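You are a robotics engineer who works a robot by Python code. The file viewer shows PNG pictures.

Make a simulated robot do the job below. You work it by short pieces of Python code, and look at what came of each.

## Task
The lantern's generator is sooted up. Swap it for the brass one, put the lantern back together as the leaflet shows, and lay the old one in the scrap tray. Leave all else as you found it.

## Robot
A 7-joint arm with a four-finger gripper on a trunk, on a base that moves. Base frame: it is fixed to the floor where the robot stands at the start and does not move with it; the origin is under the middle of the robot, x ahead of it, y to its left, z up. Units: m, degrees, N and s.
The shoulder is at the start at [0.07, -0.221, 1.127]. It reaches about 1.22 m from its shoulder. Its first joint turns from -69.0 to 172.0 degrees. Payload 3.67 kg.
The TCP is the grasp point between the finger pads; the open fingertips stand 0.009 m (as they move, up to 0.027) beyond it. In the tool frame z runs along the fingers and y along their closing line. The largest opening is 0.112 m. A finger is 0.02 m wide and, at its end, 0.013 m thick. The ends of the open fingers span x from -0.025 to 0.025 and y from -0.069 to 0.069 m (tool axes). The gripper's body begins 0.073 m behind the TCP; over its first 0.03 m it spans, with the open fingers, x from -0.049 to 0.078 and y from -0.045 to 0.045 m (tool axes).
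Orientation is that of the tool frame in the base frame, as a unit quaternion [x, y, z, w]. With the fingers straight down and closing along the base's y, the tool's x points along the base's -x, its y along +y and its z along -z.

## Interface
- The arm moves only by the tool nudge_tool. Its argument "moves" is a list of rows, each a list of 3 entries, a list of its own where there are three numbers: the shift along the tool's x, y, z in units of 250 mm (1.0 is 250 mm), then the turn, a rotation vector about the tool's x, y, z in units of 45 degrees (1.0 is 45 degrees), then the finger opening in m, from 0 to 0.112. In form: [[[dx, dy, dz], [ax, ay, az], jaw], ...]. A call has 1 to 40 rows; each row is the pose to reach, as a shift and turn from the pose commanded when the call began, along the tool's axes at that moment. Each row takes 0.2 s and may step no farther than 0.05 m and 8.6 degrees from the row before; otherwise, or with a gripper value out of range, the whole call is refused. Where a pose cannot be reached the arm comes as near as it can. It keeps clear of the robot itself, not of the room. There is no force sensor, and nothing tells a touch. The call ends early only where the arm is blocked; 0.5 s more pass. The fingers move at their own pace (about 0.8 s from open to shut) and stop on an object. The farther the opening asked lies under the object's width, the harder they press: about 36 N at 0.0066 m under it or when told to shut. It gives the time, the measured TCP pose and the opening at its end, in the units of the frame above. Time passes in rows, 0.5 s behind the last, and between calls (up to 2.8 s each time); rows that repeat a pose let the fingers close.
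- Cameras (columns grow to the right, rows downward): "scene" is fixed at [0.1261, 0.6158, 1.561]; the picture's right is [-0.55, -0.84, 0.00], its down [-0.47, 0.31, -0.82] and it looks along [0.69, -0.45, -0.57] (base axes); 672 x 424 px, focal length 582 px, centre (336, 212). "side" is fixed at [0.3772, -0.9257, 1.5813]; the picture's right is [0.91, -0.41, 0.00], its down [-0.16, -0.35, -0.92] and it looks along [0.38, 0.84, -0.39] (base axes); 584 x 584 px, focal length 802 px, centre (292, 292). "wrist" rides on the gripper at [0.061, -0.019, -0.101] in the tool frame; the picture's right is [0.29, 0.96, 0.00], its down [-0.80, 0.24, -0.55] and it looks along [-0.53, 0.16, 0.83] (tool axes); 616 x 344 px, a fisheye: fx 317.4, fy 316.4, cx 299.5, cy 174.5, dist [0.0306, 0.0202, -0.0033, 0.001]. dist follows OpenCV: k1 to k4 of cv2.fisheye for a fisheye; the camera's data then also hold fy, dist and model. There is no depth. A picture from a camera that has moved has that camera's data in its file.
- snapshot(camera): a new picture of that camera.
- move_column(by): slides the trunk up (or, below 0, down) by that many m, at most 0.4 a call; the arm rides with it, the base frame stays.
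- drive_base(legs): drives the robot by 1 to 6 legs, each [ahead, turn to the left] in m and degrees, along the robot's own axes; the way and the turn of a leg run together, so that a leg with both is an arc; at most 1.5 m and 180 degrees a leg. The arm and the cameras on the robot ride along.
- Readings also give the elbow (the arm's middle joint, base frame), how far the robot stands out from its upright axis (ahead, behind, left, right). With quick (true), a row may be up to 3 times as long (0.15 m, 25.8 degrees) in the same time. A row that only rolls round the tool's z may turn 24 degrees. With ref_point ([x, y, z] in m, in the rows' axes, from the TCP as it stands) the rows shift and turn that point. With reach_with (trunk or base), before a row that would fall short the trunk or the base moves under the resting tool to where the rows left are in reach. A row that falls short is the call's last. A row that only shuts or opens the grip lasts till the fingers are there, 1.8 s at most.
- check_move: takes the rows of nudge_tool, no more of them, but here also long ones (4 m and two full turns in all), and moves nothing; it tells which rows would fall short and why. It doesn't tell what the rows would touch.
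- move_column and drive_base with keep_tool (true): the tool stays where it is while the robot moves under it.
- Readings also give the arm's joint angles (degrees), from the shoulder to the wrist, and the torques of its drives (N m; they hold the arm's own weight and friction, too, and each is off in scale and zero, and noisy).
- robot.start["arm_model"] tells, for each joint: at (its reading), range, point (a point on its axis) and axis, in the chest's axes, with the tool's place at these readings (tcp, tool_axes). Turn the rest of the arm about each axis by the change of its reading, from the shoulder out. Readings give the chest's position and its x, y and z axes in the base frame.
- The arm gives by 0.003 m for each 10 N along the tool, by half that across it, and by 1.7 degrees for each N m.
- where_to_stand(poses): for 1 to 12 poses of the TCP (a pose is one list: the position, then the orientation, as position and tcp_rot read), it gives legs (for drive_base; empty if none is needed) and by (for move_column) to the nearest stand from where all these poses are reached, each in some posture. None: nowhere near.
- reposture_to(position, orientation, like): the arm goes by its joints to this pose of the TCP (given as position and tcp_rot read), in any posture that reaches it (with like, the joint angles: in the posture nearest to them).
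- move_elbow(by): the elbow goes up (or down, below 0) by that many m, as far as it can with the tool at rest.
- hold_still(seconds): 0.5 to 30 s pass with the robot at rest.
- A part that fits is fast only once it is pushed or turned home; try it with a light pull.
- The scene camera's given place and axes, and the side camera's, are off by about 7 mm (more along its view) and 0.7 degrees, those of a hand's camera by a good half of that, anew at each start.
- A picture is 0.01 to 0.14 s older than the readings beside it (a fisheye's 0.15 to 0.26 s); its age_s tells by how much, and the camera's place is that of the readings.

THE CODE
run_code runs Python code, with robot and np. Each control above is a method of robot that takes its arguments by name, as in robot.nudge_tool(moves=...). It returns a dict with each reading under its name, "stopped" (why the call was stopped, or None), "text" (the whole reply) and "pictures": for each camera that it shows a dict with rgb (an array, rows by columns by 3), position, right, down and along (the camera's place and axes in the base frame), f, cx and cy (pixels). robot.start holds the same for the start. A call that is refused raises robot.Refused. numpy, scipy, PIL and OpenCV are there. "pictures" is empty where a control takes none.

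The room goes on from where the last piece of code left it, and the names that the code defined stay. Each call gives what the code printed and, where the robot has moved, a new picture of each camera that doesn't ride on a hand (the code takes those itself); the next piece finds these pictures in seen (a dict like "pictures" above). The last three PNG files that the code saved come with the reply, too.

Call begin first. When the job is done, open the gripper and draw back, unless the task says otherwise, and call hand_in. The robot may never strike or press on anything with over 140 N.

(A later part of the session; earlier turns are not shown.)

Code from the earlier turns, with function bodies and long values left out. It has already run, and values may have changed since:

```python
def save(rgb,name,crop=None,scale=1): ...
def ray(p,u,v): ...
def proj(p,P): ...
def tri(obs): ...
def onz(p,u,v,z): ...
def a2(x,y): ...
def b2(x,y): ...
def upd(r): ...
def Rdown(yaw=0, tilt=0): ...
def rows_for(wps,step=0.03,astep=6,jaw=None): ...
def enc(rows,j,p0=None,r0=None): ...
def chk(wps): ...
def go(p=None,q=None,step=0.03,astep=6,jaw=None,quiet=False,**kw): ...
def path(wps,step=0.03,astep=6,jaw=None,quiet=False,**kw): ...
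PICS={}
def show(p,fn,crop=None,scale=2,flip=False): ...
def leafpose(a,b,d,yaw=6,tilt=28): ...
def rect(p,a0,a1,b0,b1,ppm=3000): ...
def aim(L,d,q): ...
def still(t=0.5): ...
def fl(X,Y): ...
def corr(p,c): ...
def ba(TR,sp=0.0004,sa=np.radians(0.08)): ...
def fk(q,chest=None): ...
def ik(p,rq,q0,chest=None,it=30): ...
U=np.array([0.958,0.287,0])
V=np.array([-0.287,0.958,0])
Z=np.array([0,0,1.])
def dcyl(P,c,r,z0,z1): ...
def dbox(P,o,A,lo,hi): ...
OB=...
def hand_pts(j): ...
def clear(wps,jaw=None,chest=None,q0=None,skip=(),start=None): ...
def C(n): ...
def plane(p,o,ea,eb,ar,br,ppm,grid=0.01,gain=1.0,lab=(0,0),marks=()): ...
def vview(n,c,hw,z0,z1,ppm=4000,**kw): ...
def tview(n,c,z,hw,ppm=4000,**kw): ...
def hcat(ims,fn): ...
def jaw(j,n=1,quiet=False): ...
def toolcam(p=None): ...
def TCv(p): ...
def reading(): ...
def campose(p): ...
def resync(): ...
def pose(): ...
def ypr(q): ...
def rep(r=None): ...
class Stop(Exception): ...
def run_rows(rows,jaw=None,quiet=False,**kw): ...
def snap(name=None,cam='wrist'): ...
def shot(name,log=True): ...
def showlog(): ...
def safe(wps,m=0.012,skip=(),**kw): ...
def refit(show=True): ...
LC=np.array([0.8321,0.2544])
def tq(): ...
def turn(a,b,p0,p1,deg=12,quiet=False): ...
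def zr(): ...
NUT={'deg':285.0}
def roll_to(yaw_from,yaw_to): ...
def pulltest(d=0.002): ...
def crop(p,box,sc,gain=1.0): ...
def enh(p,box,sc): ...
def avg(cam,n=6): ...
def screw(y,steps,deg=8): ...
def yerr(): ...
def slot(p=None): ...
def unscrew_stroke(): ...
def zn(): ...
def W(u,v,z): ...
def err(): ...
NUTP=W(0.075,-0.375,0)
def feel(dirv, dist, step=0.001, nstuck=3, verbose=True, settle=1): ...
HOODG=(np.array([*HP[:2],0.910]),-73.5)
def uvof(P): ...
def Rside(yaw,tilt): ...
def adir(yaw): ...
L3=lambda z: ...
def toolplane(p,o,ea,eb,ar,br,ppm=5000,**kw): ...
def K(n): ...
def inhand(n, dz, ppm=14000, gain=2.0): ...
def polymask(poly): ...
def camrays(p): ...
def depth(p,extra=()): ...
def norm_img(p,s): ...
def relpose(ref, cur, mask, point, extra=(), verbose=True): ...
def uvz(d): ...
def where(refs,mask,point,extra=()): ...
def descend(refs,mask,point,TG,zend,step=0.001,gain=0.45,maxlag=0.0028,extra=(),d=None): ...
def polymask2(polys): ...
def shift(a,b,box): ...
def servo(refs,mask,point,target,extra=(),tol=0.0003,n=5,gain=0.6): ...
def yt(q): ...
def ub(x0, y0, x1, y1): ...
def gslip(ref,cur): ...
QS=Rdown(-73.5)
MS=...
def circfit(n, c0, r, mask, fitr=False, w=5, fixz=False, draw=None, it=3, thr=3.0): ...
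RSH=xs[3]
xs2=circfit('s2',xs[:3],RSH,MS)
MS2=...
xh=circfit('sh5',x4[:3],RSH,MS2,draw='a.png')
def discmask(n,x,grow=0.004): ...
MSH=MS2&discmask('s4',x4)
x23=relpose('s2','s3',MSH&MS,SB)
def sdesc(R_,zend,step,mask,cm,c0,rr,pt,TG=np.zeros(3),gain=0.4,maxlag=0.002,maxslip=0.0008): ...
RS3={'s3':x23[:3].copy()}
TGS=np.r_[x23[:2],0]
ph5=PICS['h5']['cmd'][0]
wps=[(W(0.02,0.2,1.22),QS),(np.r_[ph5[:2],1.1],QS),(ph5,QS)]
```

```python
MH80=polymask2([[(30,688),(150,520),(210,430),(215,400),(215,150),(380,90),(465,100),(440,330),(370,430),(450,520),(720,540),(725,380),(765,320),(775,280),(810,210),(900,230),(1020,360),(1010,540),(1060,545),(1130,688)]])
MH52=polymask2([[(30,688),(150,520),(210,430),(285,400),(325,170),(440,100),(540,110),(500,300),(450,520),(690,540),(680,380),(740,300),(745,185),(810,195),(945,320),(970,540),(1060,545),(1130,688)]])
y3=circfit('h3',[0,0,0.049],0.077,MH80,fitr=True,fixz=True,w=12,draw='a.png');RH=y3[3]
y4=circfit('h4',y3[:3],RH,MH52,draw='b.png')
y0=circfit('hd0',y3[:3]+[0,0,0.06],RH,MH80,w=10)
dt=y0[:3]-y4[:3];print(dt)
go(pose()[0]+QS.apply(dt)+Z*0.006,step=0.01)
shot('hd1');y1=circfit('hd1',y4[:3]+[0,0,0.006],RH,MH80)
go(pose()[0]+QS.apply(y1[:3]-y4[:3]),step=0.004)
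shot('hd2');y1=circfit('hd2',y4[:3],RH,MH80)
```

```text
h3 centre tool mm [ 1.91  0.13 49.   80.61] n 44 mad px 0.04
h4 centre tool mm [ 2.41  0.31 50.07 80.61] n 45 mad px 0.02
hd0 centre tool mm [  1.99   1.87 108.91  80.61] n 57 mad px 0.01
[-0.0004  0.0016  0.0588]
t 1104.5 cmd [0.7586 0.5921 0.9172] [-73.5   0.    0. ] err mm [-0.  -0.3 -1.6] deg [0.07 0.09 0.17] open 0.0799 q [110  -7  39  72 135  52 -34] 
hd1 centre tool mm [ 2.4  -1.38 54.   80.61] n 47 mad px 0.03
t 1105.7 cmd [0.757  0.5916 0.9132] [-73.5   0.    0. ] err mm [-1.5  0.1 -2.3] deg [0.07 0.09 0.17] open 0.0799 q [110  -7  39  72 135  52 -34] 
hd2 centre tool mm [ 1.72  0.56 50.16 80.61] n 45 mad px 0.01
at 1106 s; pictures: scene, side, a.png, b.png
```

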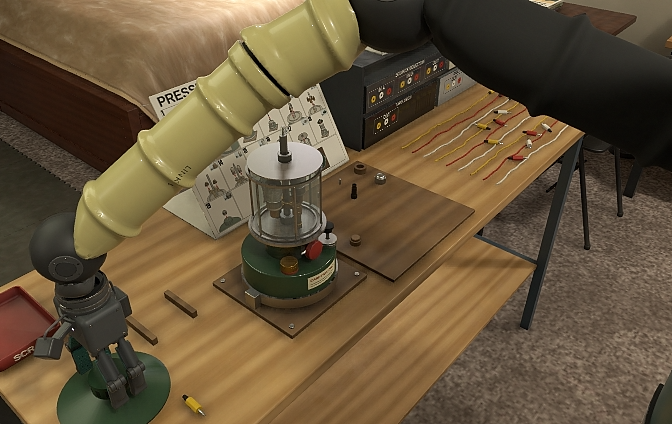

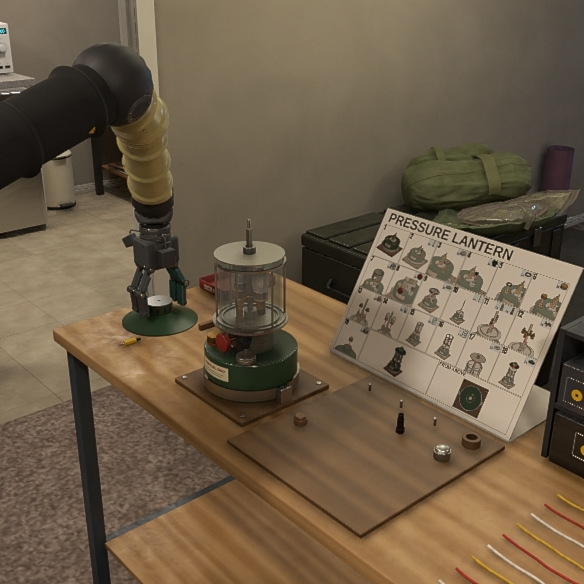

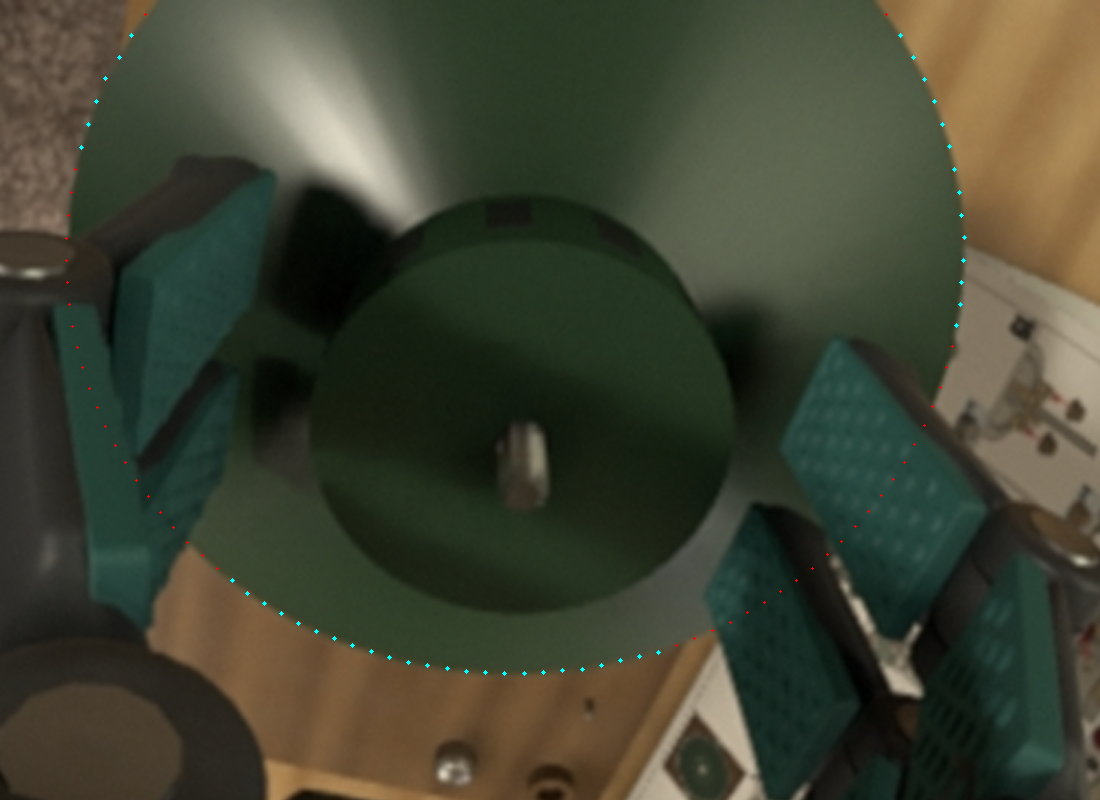

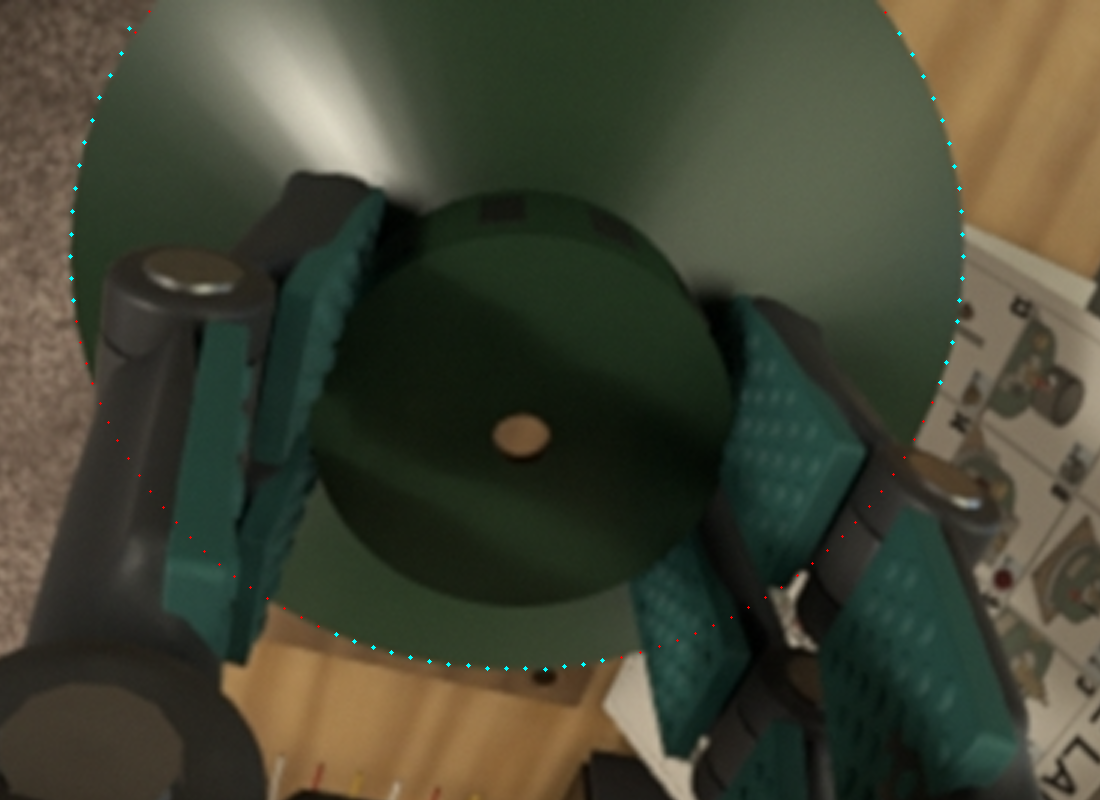

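```python
jaw(0.060,2);jaw(0.0,3)
go(pose()[0]+Z*0.02,step=0.005)
shot('hd3');yh=circfit('hd3',y4[:3],RH,MH52)
OB.pop('hoodT',None)
pH=PICS['hs200']['cmd'][0]
safe([(np.r_[pose()[0][:2],1.28],QS),(np.r_[pH[:2],1.28],QS)],m=0.012,step=0.025)
shot('hd4');yh=circfit('hd4',y4[:3],RH,MH52)
MHD=MH52&discmask('hd4',yh)&discmask('hs182',np.array([0.001,0,0.065,0.06]))
HB=L3(1.175)
x=relpose('h4','hd4',MHD,HB)
print('hole',shift('h4','hd4',(293,133,322,158)))
hcat([crop(PICS['hd4'],(100,0,560,300),2),crop(PICS['h4'],(100,0,560,300),2)],'a.png')
```

```text
t 1107.2 cmd [0.757  0.5916 0.9132] [-73.5   0.    0. ] err mm [-1.3  0.2 -1.8] deg [-0.23 -0.12  0.17] open 0.0601 q [110  -7  39  72 135  52 -34] 
t 1108.2 cmd [0.757  0.5916 0.9132] [-73.5   0.    0. ] err mm [-1.5 -0.1 -2. ] deg [-0.23 -0.12  0.08] open 0.0514 q [110  -7  39  72 135  52 -34] 
t 1109.6 cmd [0.757  0.5916 0.9332] [-73.5   0.    0. ] err mm [-0.7 -0.6 -0.3] deg [-0.23 -0.12  0.08] open 0.0514 q [112  -7  39  73 136  53 -34] 
hd3 centre tool mm [ 2.05  0.11 50.44 80.61] n 46 mad px 0.03
clear {} ikerr 0.0 q [141.  27.  39.  92. 136.  73. -50.] elbow [ 0.55 -0.12  1.61]
t 1116.2 cmd [0.8329 0.2542 1.28  ] [-73.5   0.    0. ] err mm [-1.6  1.  -0.5] deg [-0.23 -0.12  0.08] open 0.0514 q [139  29  42  92 132  75 -48] 
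hd4 centre tool mm [ 2.05  0.07 50.42 80.61] n 46 mad px 0.08
rel uvz mm [ 1.45  0.87 -1.35] rot uvz deg [-0.18  0.06 -0.01] res 0.0036
hole (-0.2, 0.49, 0.95)
at 1117 s; pictures: scene, side, a.png
```

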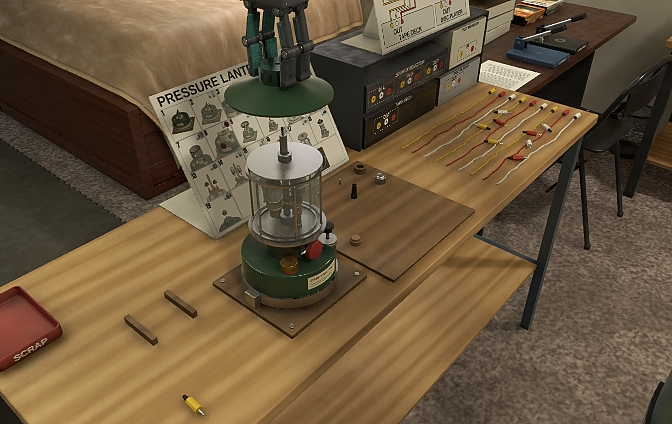

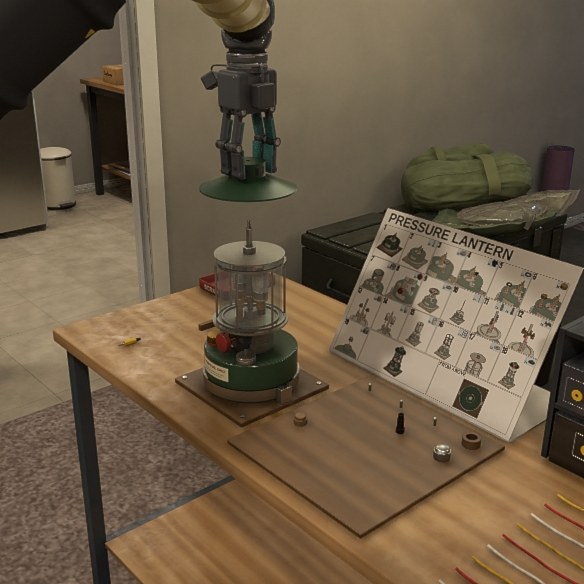

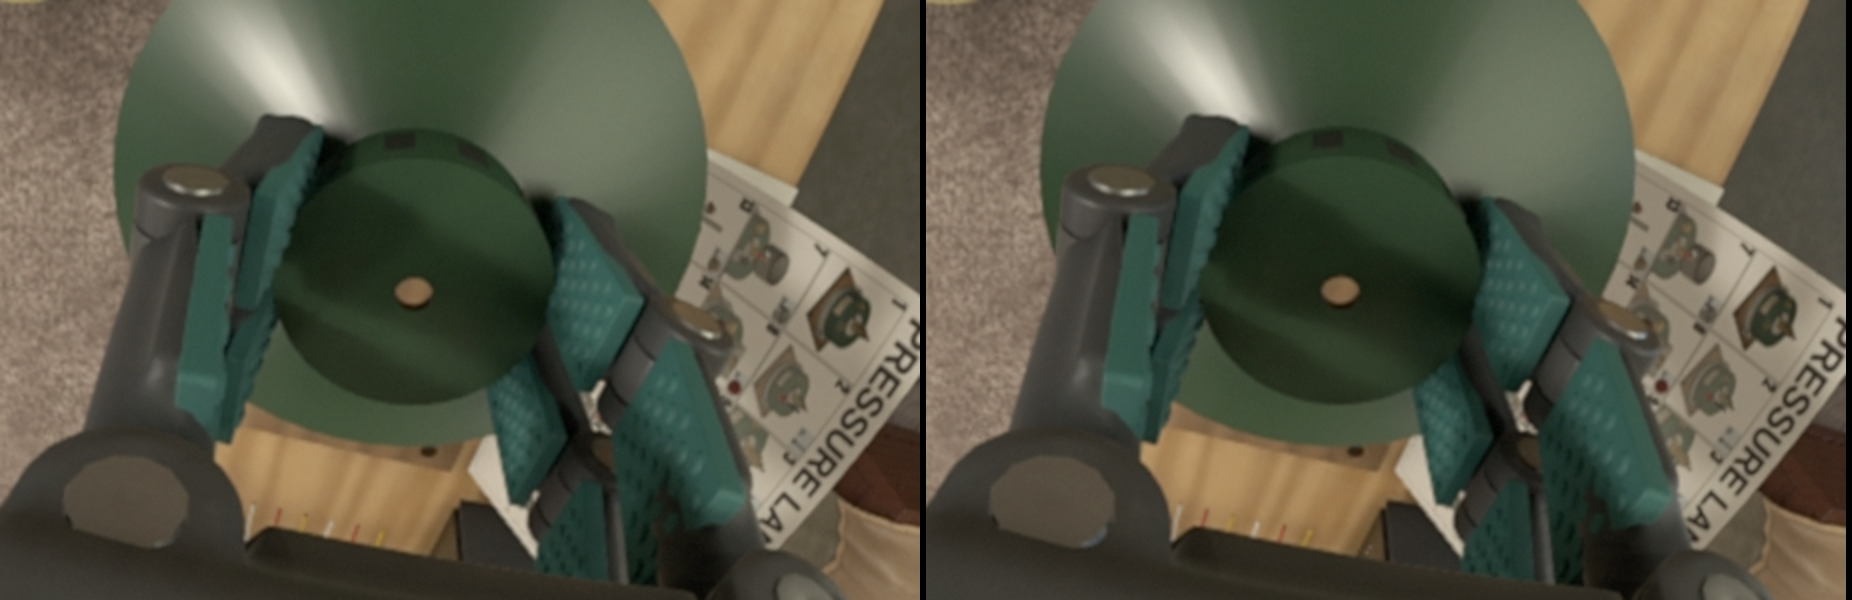

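```python
MH3=MHD&MH80
a=relpose('h3','hs168',MH3,HB)[:3];b=relpose('hs168','hs182',MHD,HB)[:3];c=relpose('hs182','hs200',MHD,HB)[:3];b2=relpose('h3','hs182',MH3,HB)[:3]
RHH={'hs168':a,'hs182':a+b,'hs200':a+b+c}
go(np.r_[pose()[0][:2]-0.5*x[:2],1.201],step=0.012)
d=servo(RHH,MHD,HB,[0,0,0.032],n=2)
go(pose()[0]-Z*0.010,step=0.004,quiet=True)
d=servo(RHH,MHD,HB,[0,0,0.0205],n=4,tol=0.00025)
shot('hd5');circfit('hd5',y4[:3],RH,MH52)
hcat([crop(PICS[n],(285,125,335,175),10,1.8) for n in ('hd5','hd4')],'a.png')
```

```text
rel uvz mm [-1.21  1.13 -0.25] rot uvz deg [0.13 0.28 0.1 ] res 0.0046
rel uvz mm [ 0.31 -0.01 13.48] rot uvz deg [-0.08 -0.05 -0.09] res 0.0056
rel uvz mm [ 0.52  0.53 17.06] rot uvz deg [-0.07 -0.01 -0.06] res 0.0057
rel uvz mm [-0.81  0.89 13.31] rot uvz deg [0.08 0.24 0.03] res 0.0051
t 1118.5 cmd [0.8323 0.2536 1.201 ] [-73.5   0.    0. ] err mm [-2.   0.1 -2.1] deg [-0.23 -0.12  0.08] open 0.0514 q [135  30  41  96 128  69 -45] 
  cmd [  -0.03   -0.86 1201.  ] true rel [-1.31  2.41 30.85] via hs200
  cmd [   0.75   -2.3  1201.69] true rel [-0.18  1.19 31.9 ] via hs200
  cmd [   0.86   -3.01 1191.75] true rel [ 0.07 -0.17 22.5 ] via hs200
  cmd [   0.82   -2.91 1190.54] true rel [-0.07 -1.1  22.06] via hs182
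  cmd [   0.86   -2.25 1189.61] true rel [ 0.24  0.72 21.19] via hs182
  cmd [   0.71   -2.69 1189.2 ] true rel [ 0.49 -0.08 20.63] via hs182
hd5 centre tool mm [ 2.04  0.1  50.45 80.61] n 46 mad px 0.01
at 1126 s; pictures: scene, side, a.png
```

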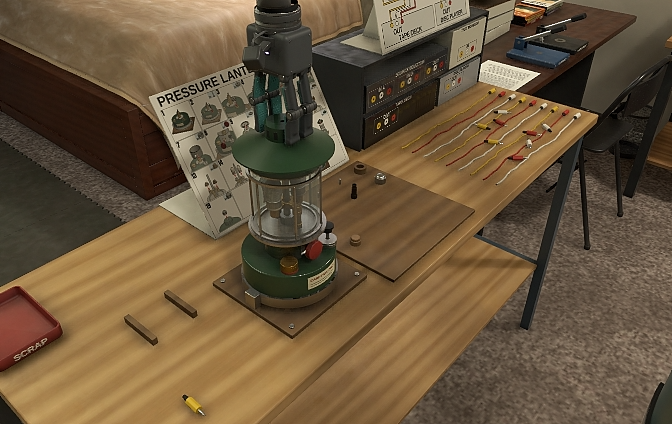

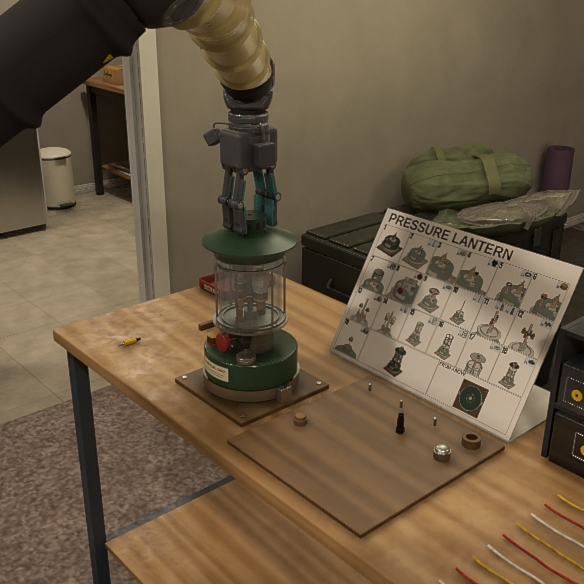

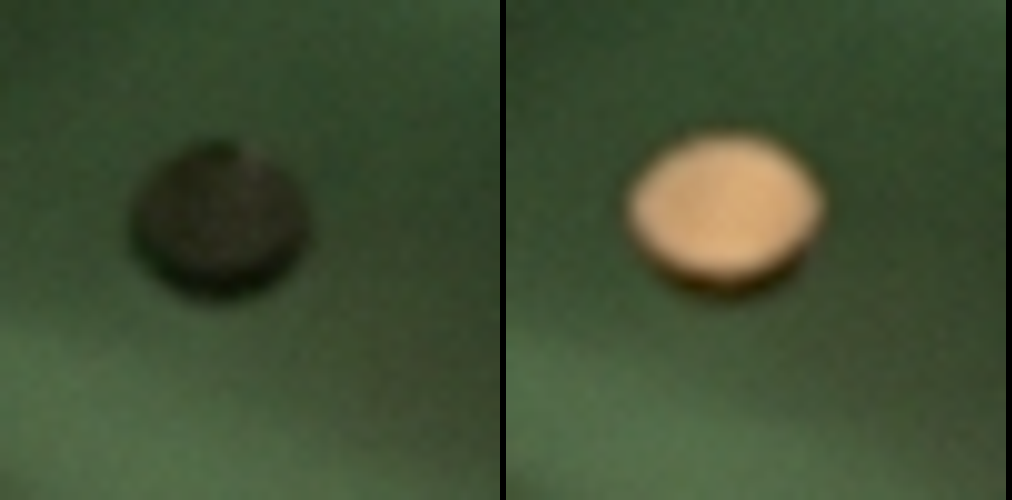

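```python
d=sdesc(RHH,0.009,0.001,MHD,MH52,yh,RH,HB,gain=0.35,maxlag=0.0018)
shot('hd6')
hcat([crop(PICS[n],(285,125,335,175),10,1.8) for n in ('hd6','h3')],'a.png')
```

```text
[   0.42   -2.64 1189.12] true [ 0.5  -0.03 20.63] part [ 2.07  0.06 50.44]
[   0.24   -2.63 1188.12] true [ 0.26  0.46 19.76] part [ 2.08  0.07 50.42]
[   0.15   -2.79 1187.12] true [-0.3  -1.   18.35] part [ 2.08  0.06 50.43]
[   0.26   -2.44 1186.12] true [-0.57 -0.8  17.64] part [ 2.07  0.08 50.43]
[   0.46   -2.16 1185.12] true [-0.1   0.35 16.75] part [ 2.06  0.1  50.43]
[   0.49   -2.28 1184.12] true [-0.37  0.59 16.04] part [ 2.04  0.12 50.47]
[   0.62   -2.49 1183.12] true [-0.41  0.53 14.47] part [ 2.05  0.11 50.47]
[   0.76   -2.67 1182.12] true [-0.13 -0.01 13.78] part [ 2.05  0.07 50.43]
[   0.81   -2.67 1181.12] true [-0.28  0.24 13.01] part [ 2.08  0.09 50.45]
[   0.91   -2.75 1180.12] true [ 0.05 -0.31 12.26] part [ 2.07  0.09 50.44]
[   0.89   -2.64 1179.12] true [ 0.18 -0.5  11.23] part [ 2.09  0.06 50.41]
[   0.83   -2.47 1178.12] true [-0.24  0.2  10.01] part [ 2.07  0.07 50.46]
[   0.92   -2.54 1177.12] true [-0.12  0.08  8.56] part [ 2.04  0.1  50.42]
at 1139 s; pictures: scene, side, a.png
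```

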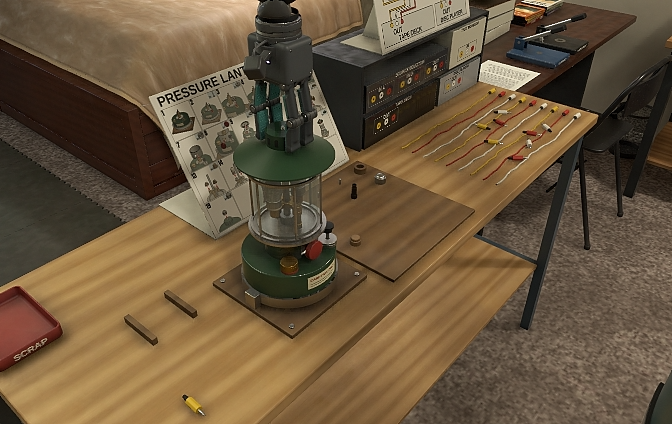

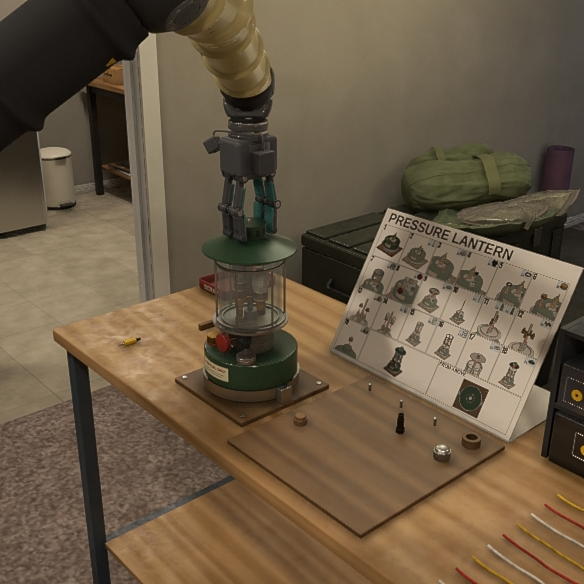

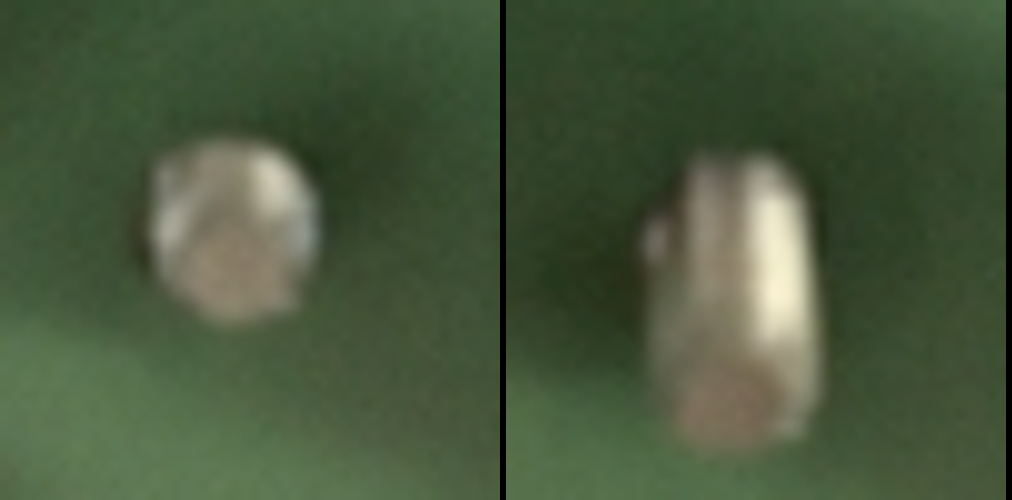

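```python
d=sdesc(RHH,-0.002,0.0012,MHD,MH52,yh,RH,HB,TG=U*0.0003,gain=0.35,maxlag=0.0018)
go(pose()[0]+Z*0.0017,quiet=True)
jaw(0.056,2);jaw(0.08,3)
shot('hd7');y7=circfit('hd7',y3[:3],RH,MH80);x=relpose('h3','hd7',MH3,HB)
print('hood vs original, mm (u,v,z)',uvz(x[:3]+QS.apply(y7[:3]-y3[:3])))
hcat([crop(PICS['hd7'],(100,0,560,300),2),crop(PICS['h3'],(100,0,560,300),2)],'a.png')
```

```text
[   0.92   -2.54 1177.12] true [-0.12  0.02  8.47] part [ 2.08  0.05 50.42]
[   1.06   -2.55 1175.92] true [0.91 0.07 7.84] part [ 2.06  0.1  50.41]
[   0.85   -2.57 1174.72] true [ 0.42 -0.14  6.28] part [ 2.07  0.08 50.41]
[   0.81   -2.52 1173.52] true [-0.52 -0.03  5.18] part [ 2.05  0.07 50.44]
[   1.1    -2.51 1172.32] true [ 0.38 -1.18  3.6 ] part [ 2.03  0.12 50.44]
[   1.07   -2.1  1171.12] true [ 0.01 -0.77  2.87] part [ 2.05  0.1  50.44]
[   1.17   -1.83 1169.92] true [0.29 0.57 1.69] part [ 2.06  0.08 50.44]
[   1.17   -2.03 1168.72] true [0.2 0.5 1.5] part [ 2.05  0.07 50.4 ]
[   1.21   -2.2  1167.52] true [0.2  0.49 1.5 ] part [ 2.06  0.07 50.43]
BLOCKED lag 2.6 slip 0.0
t 1148.2 cmd [0.8339 0.2526 1.1692] [-73.5   0.    0. ] err mm [-1.8 -0.6 -0.9] deg [-0.07 -0.09  0.08] open 0.0563 q [134  30  40  97 127  66 -45] 
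t 1149.2 cmd [0.8339 0.2526 1.1692] [-73.5   0.    0. ] err mm [-2.3 -0.3 -1.2] deg [-0.16 -0.02  0.08] open 0.0803 q [134  30  40  97 127  66 -45] 
hd7 centre tool mm [ 1.93  0.35 49.83 80.61] n 44 mad px 0.03
rel uvz mm [0.1  0.09 0.95] rot uvz deg [-0.01  0.12  0.06] res 0.0036
hood vs original, mm (u,v,z) [0.32 0.11 0.12]
at 1150 s; pictures: scene, side, a.png
```

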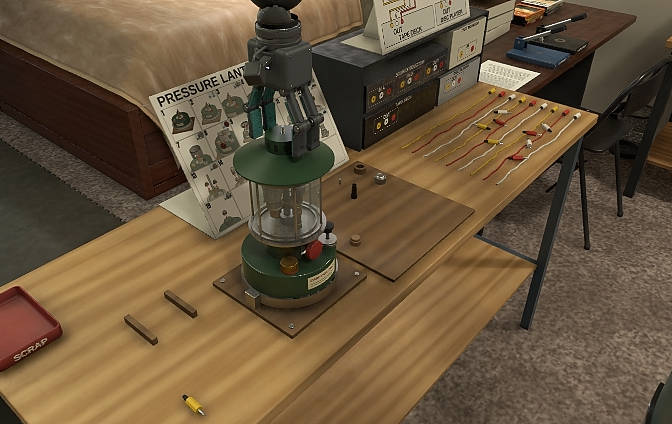

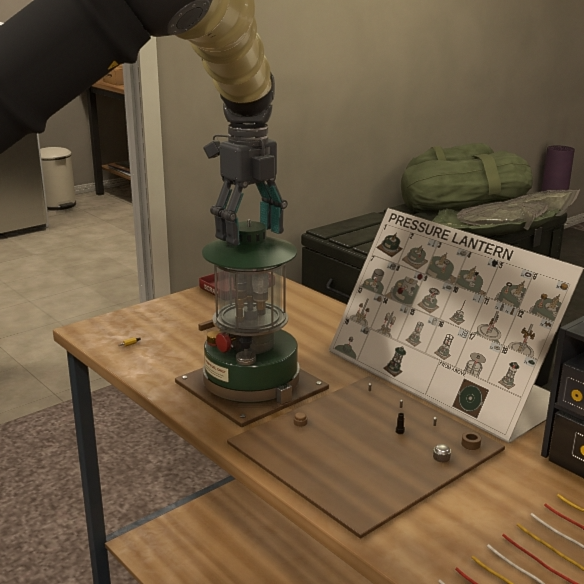

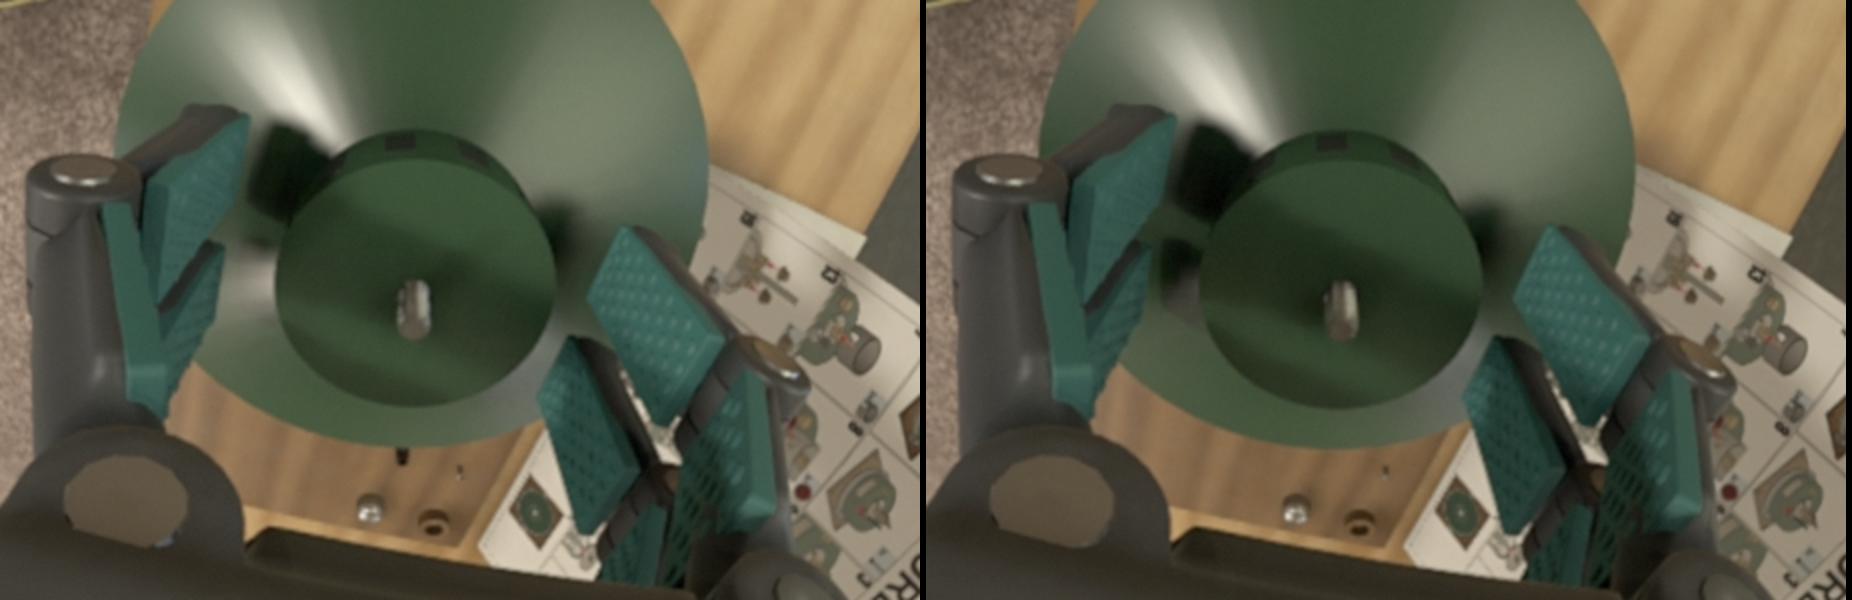

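```python
go(pose()[0]+Z*0.06,step=0.015)
OB['top']=lambda P:np.minimum.reduce([dcyl(P,LC,0.008,1.1,1.178),dcyl(P,LC,0.028,1.12,1.164),dcyl(P,LC,0.080,1.115,1.128),dcyl(P,LC,0.055,1.115,1.138)])
print(NUT)
hcat([crop(PICS[n],(200,40,420,220),2.8) for n in ('n14','n15','n16')],'a.png')
hcat([crop(PICS[n],(200,40,420,220),2.8) for n in ('n17','n18','n13')],'b.png')
for n in ['n0','n1','n2','n3','n4','n5','n6','n7','n8','n9','n10','n11','n12','n13']:
    print(n,uvz(PICS[n]['cmd'][0]-L3(0)),yt(PICS[n]['cmd'][1])[1],PICS[n]['open'])
```

```text
t 1151.2 cmd [0.8339 0.2526 1.2292] [-73.5   0.    0. ] err mm [-2.9  1.2 -0.1] deg [-0.16 -0.02  0.08] open 0.0803 q [137  30  41  95 130  71 -46] 
{'deg': 1490}
n0 [   0.2    -0.37 1260.  ] [-0.959 -0.284 -0.   ] 0.0602
n1 [   0.2    -0.37 1235.  ] [-0.284  0.959  0.   ] 0.0602
n2 [   0.2    -0.37 1235.  ] [0.959 0.284 0.   ] 0.0602
n3 [   0.2    -0.37 1235.  ] [ 0.595 -0.804  0.   ] 0.0602
n4 [   0.    0. 1193.] [ 0.595 -0.804 -0.   ] 0.0449
n5 [   0.    0. 1193.] [ 0.595 -0.804 -0.   ] 0.0228
n6 [   0.    0. 1193.] [ 0.989 -0.148  0.   ] 0.0228
n7 [   0.    0. 1196.] [ 0.989 -0.148  0.   ] 0.0228
n8 [   0.     0.  1196.2] [-0.623 -0.783  0.   ] 0.0223
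n9 [   0.      0.   1197.53] [-0.623 -0.783  0.   ] 0.0217
n10 [   0.    0. 1193.] [-0.113  0.994  0.   ] 0.022
n11 [   0.      0.   1192.96] [0.105 0.995 0.   ] 0.022
n12 [   0.      0.   1198.96] [0.087 0.996 0.   ] 0.022
n13 [   0.      0.   1192.88] [0.462 0.887 0.   ] 0.0803
at 1151 s; pictures: scene, side, a.png, b.png
```

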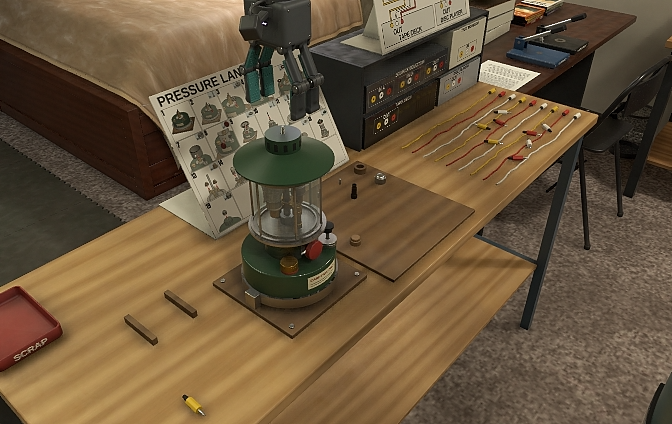

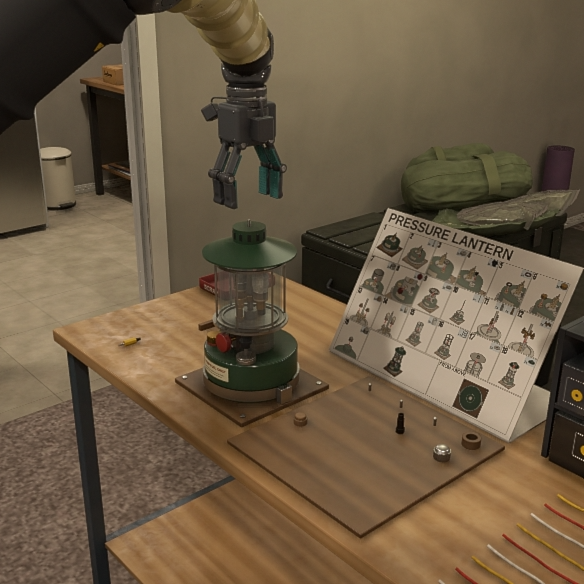

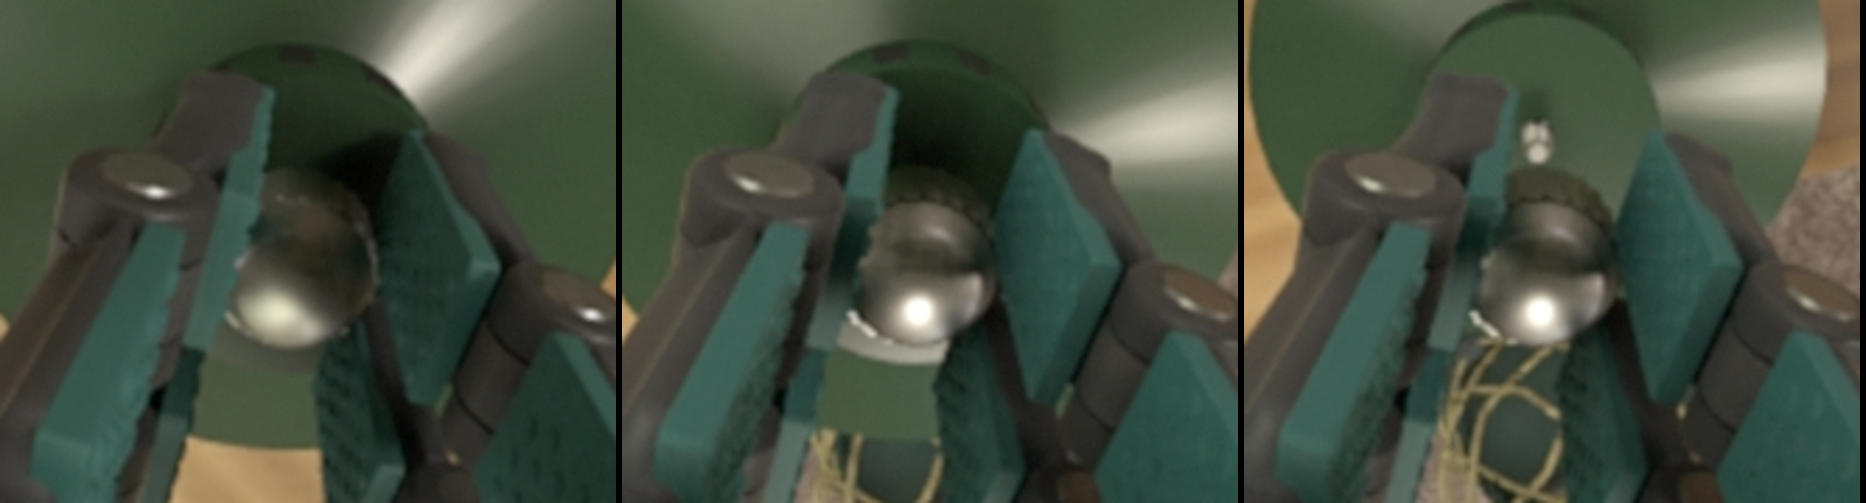

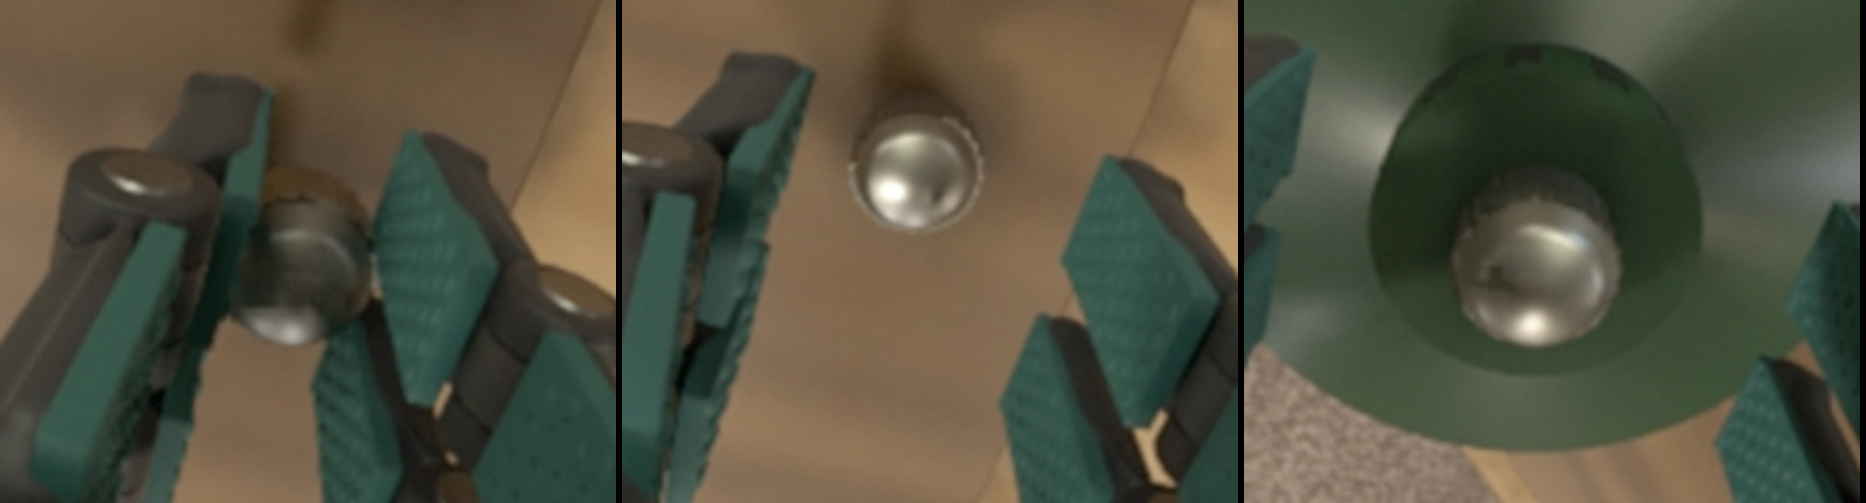

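```python
QN=Rdown(-163.5);p18=PICS['n18']['cmd'][0]
jaw(0.045,1)
wps=[(W(0.0,-0.12,1.25),Rdown(-110)),(W(0.04,-0.3,1.15),QN),(np.r_[p18[:2],1.03],QN),(p18,QN)]
chk(wps)
safe(wps,m=0.012)
shot('nu0')
MN45=polymask2([[(30,688),(150,520),(210,430),(290,400),(345,180),(465,105),(555,110),(480,440),(450,520),(660,540),(660,360),(690,290),(715,180),(810,190),(840,280),(930,300),(980,540),(1060,545),(1130,688)]])
NP_=np.r_[NUTP[:2],0.875]
x=relpose('n18','nu0',MN45,NP_)
print(shift('n18','nu0',(278,75,333,127)))
hcat([crop(PICS['nu0'],(100,0,560,300),2),crop(PICS['n18'],(100,0,560,300),2)],'a.png')
```

```text
t 1152.0 cmd [0.8339 0.2526 1.2292] [-73.5   0.    0. ] err mm [-2.2  0.8 -1.1] deg [-0.16 -0.02  0.08] open 0.0451 q [137  30  41  95 130  71 -46] 
every row is in reach
clear {'hand:top': 0.033, 'hand:table': 0.05} ikerr 0.0 q [120.  41.  16.  75. 135.  52.   6.] elbow [ 0.64 -0.21  1.44]
t 1157.6 cmd [ 1.0116 -0.0833  0.94  ] [-163.5    0.     0. ] err mm [-2.  -1.2  0.1] deg [-0.21 -0.15  0.18] open 0.0451 q [120  41  16  75 135  52   6] 
rel uvz mm [-2.06 -1.36 -0.53] rot uvz deg [-0.31  0.18  0.04] res 0.0074
(-1.08, -3.59, 0.9)
at 1158 s; pictures: scene, side, a.png
```

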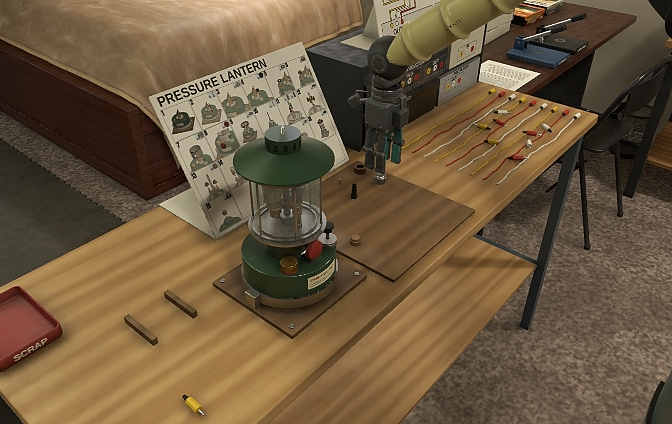

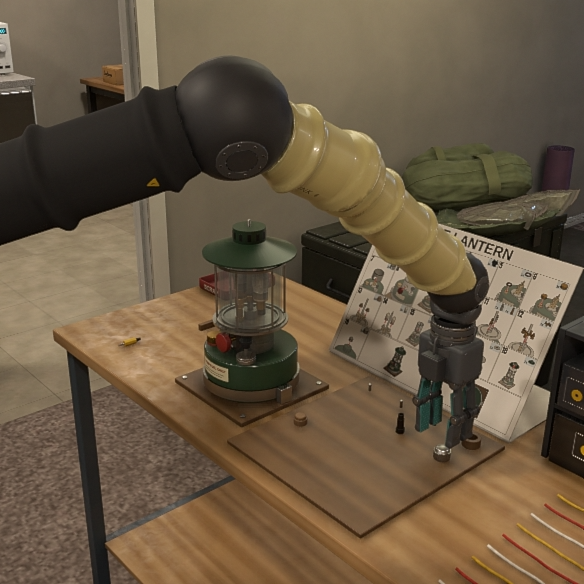

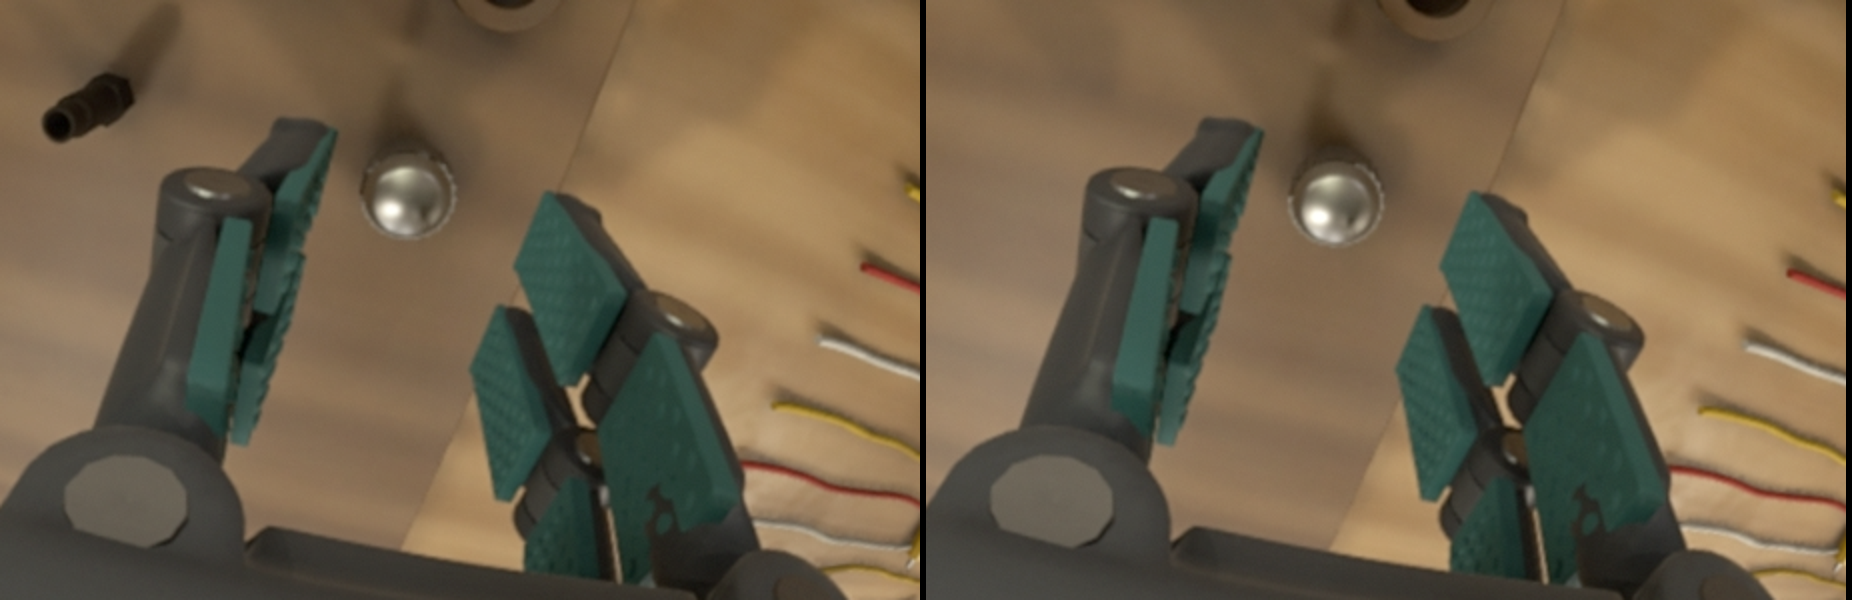

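```python
R18={'n18':np.array([0,0,0.0425])}
d=servo(R18,MN45,NP_,[0,0,0.0425],n=4)
go(pose()[0]-Z*0.039,step=0.008)
shot('nu1')
hcat([crop(PICS[n],(265,90,350,175),7,1.2) for n in ('nu1','n13','n4')],'a.png')
n13c=circfit('n13',[0.001,0,0.0225],0.012,np.ones((344,616),bool),fitr=True,fixz=True,w=4,draw='b.png')
```

```text
cmd [  75.01 -375.05  940.  ] true rel [-2.07 -1.28 42.11] via n18
  cmd [  76.25 -374.28  940.23] true rel [-0.83  0.21 42.35] via n18
  cmd [  76.75 -374.4   940.32] true rel [-0.45 -0.47 42.63] via n18
  cmd [  77.02 -374.13  940.24] true rel [ 0.02  0.25 41.85] via n18
t 1163.1 cmd [ 1.0132 -0.0819  0.9012] [-163.5    0.     0. ] err mm [-0.7 -0.1 -0.6] deg [-0.11 -0.02  0.18] open 0.0451 q [116  40  17  74 135  50   6] 
n13 centre tool mm [ 1.96  0.33 22.5  11.25] n 52 mad px 0.52
at 1164 s; pictures: scene, side, a.png, b.png
```

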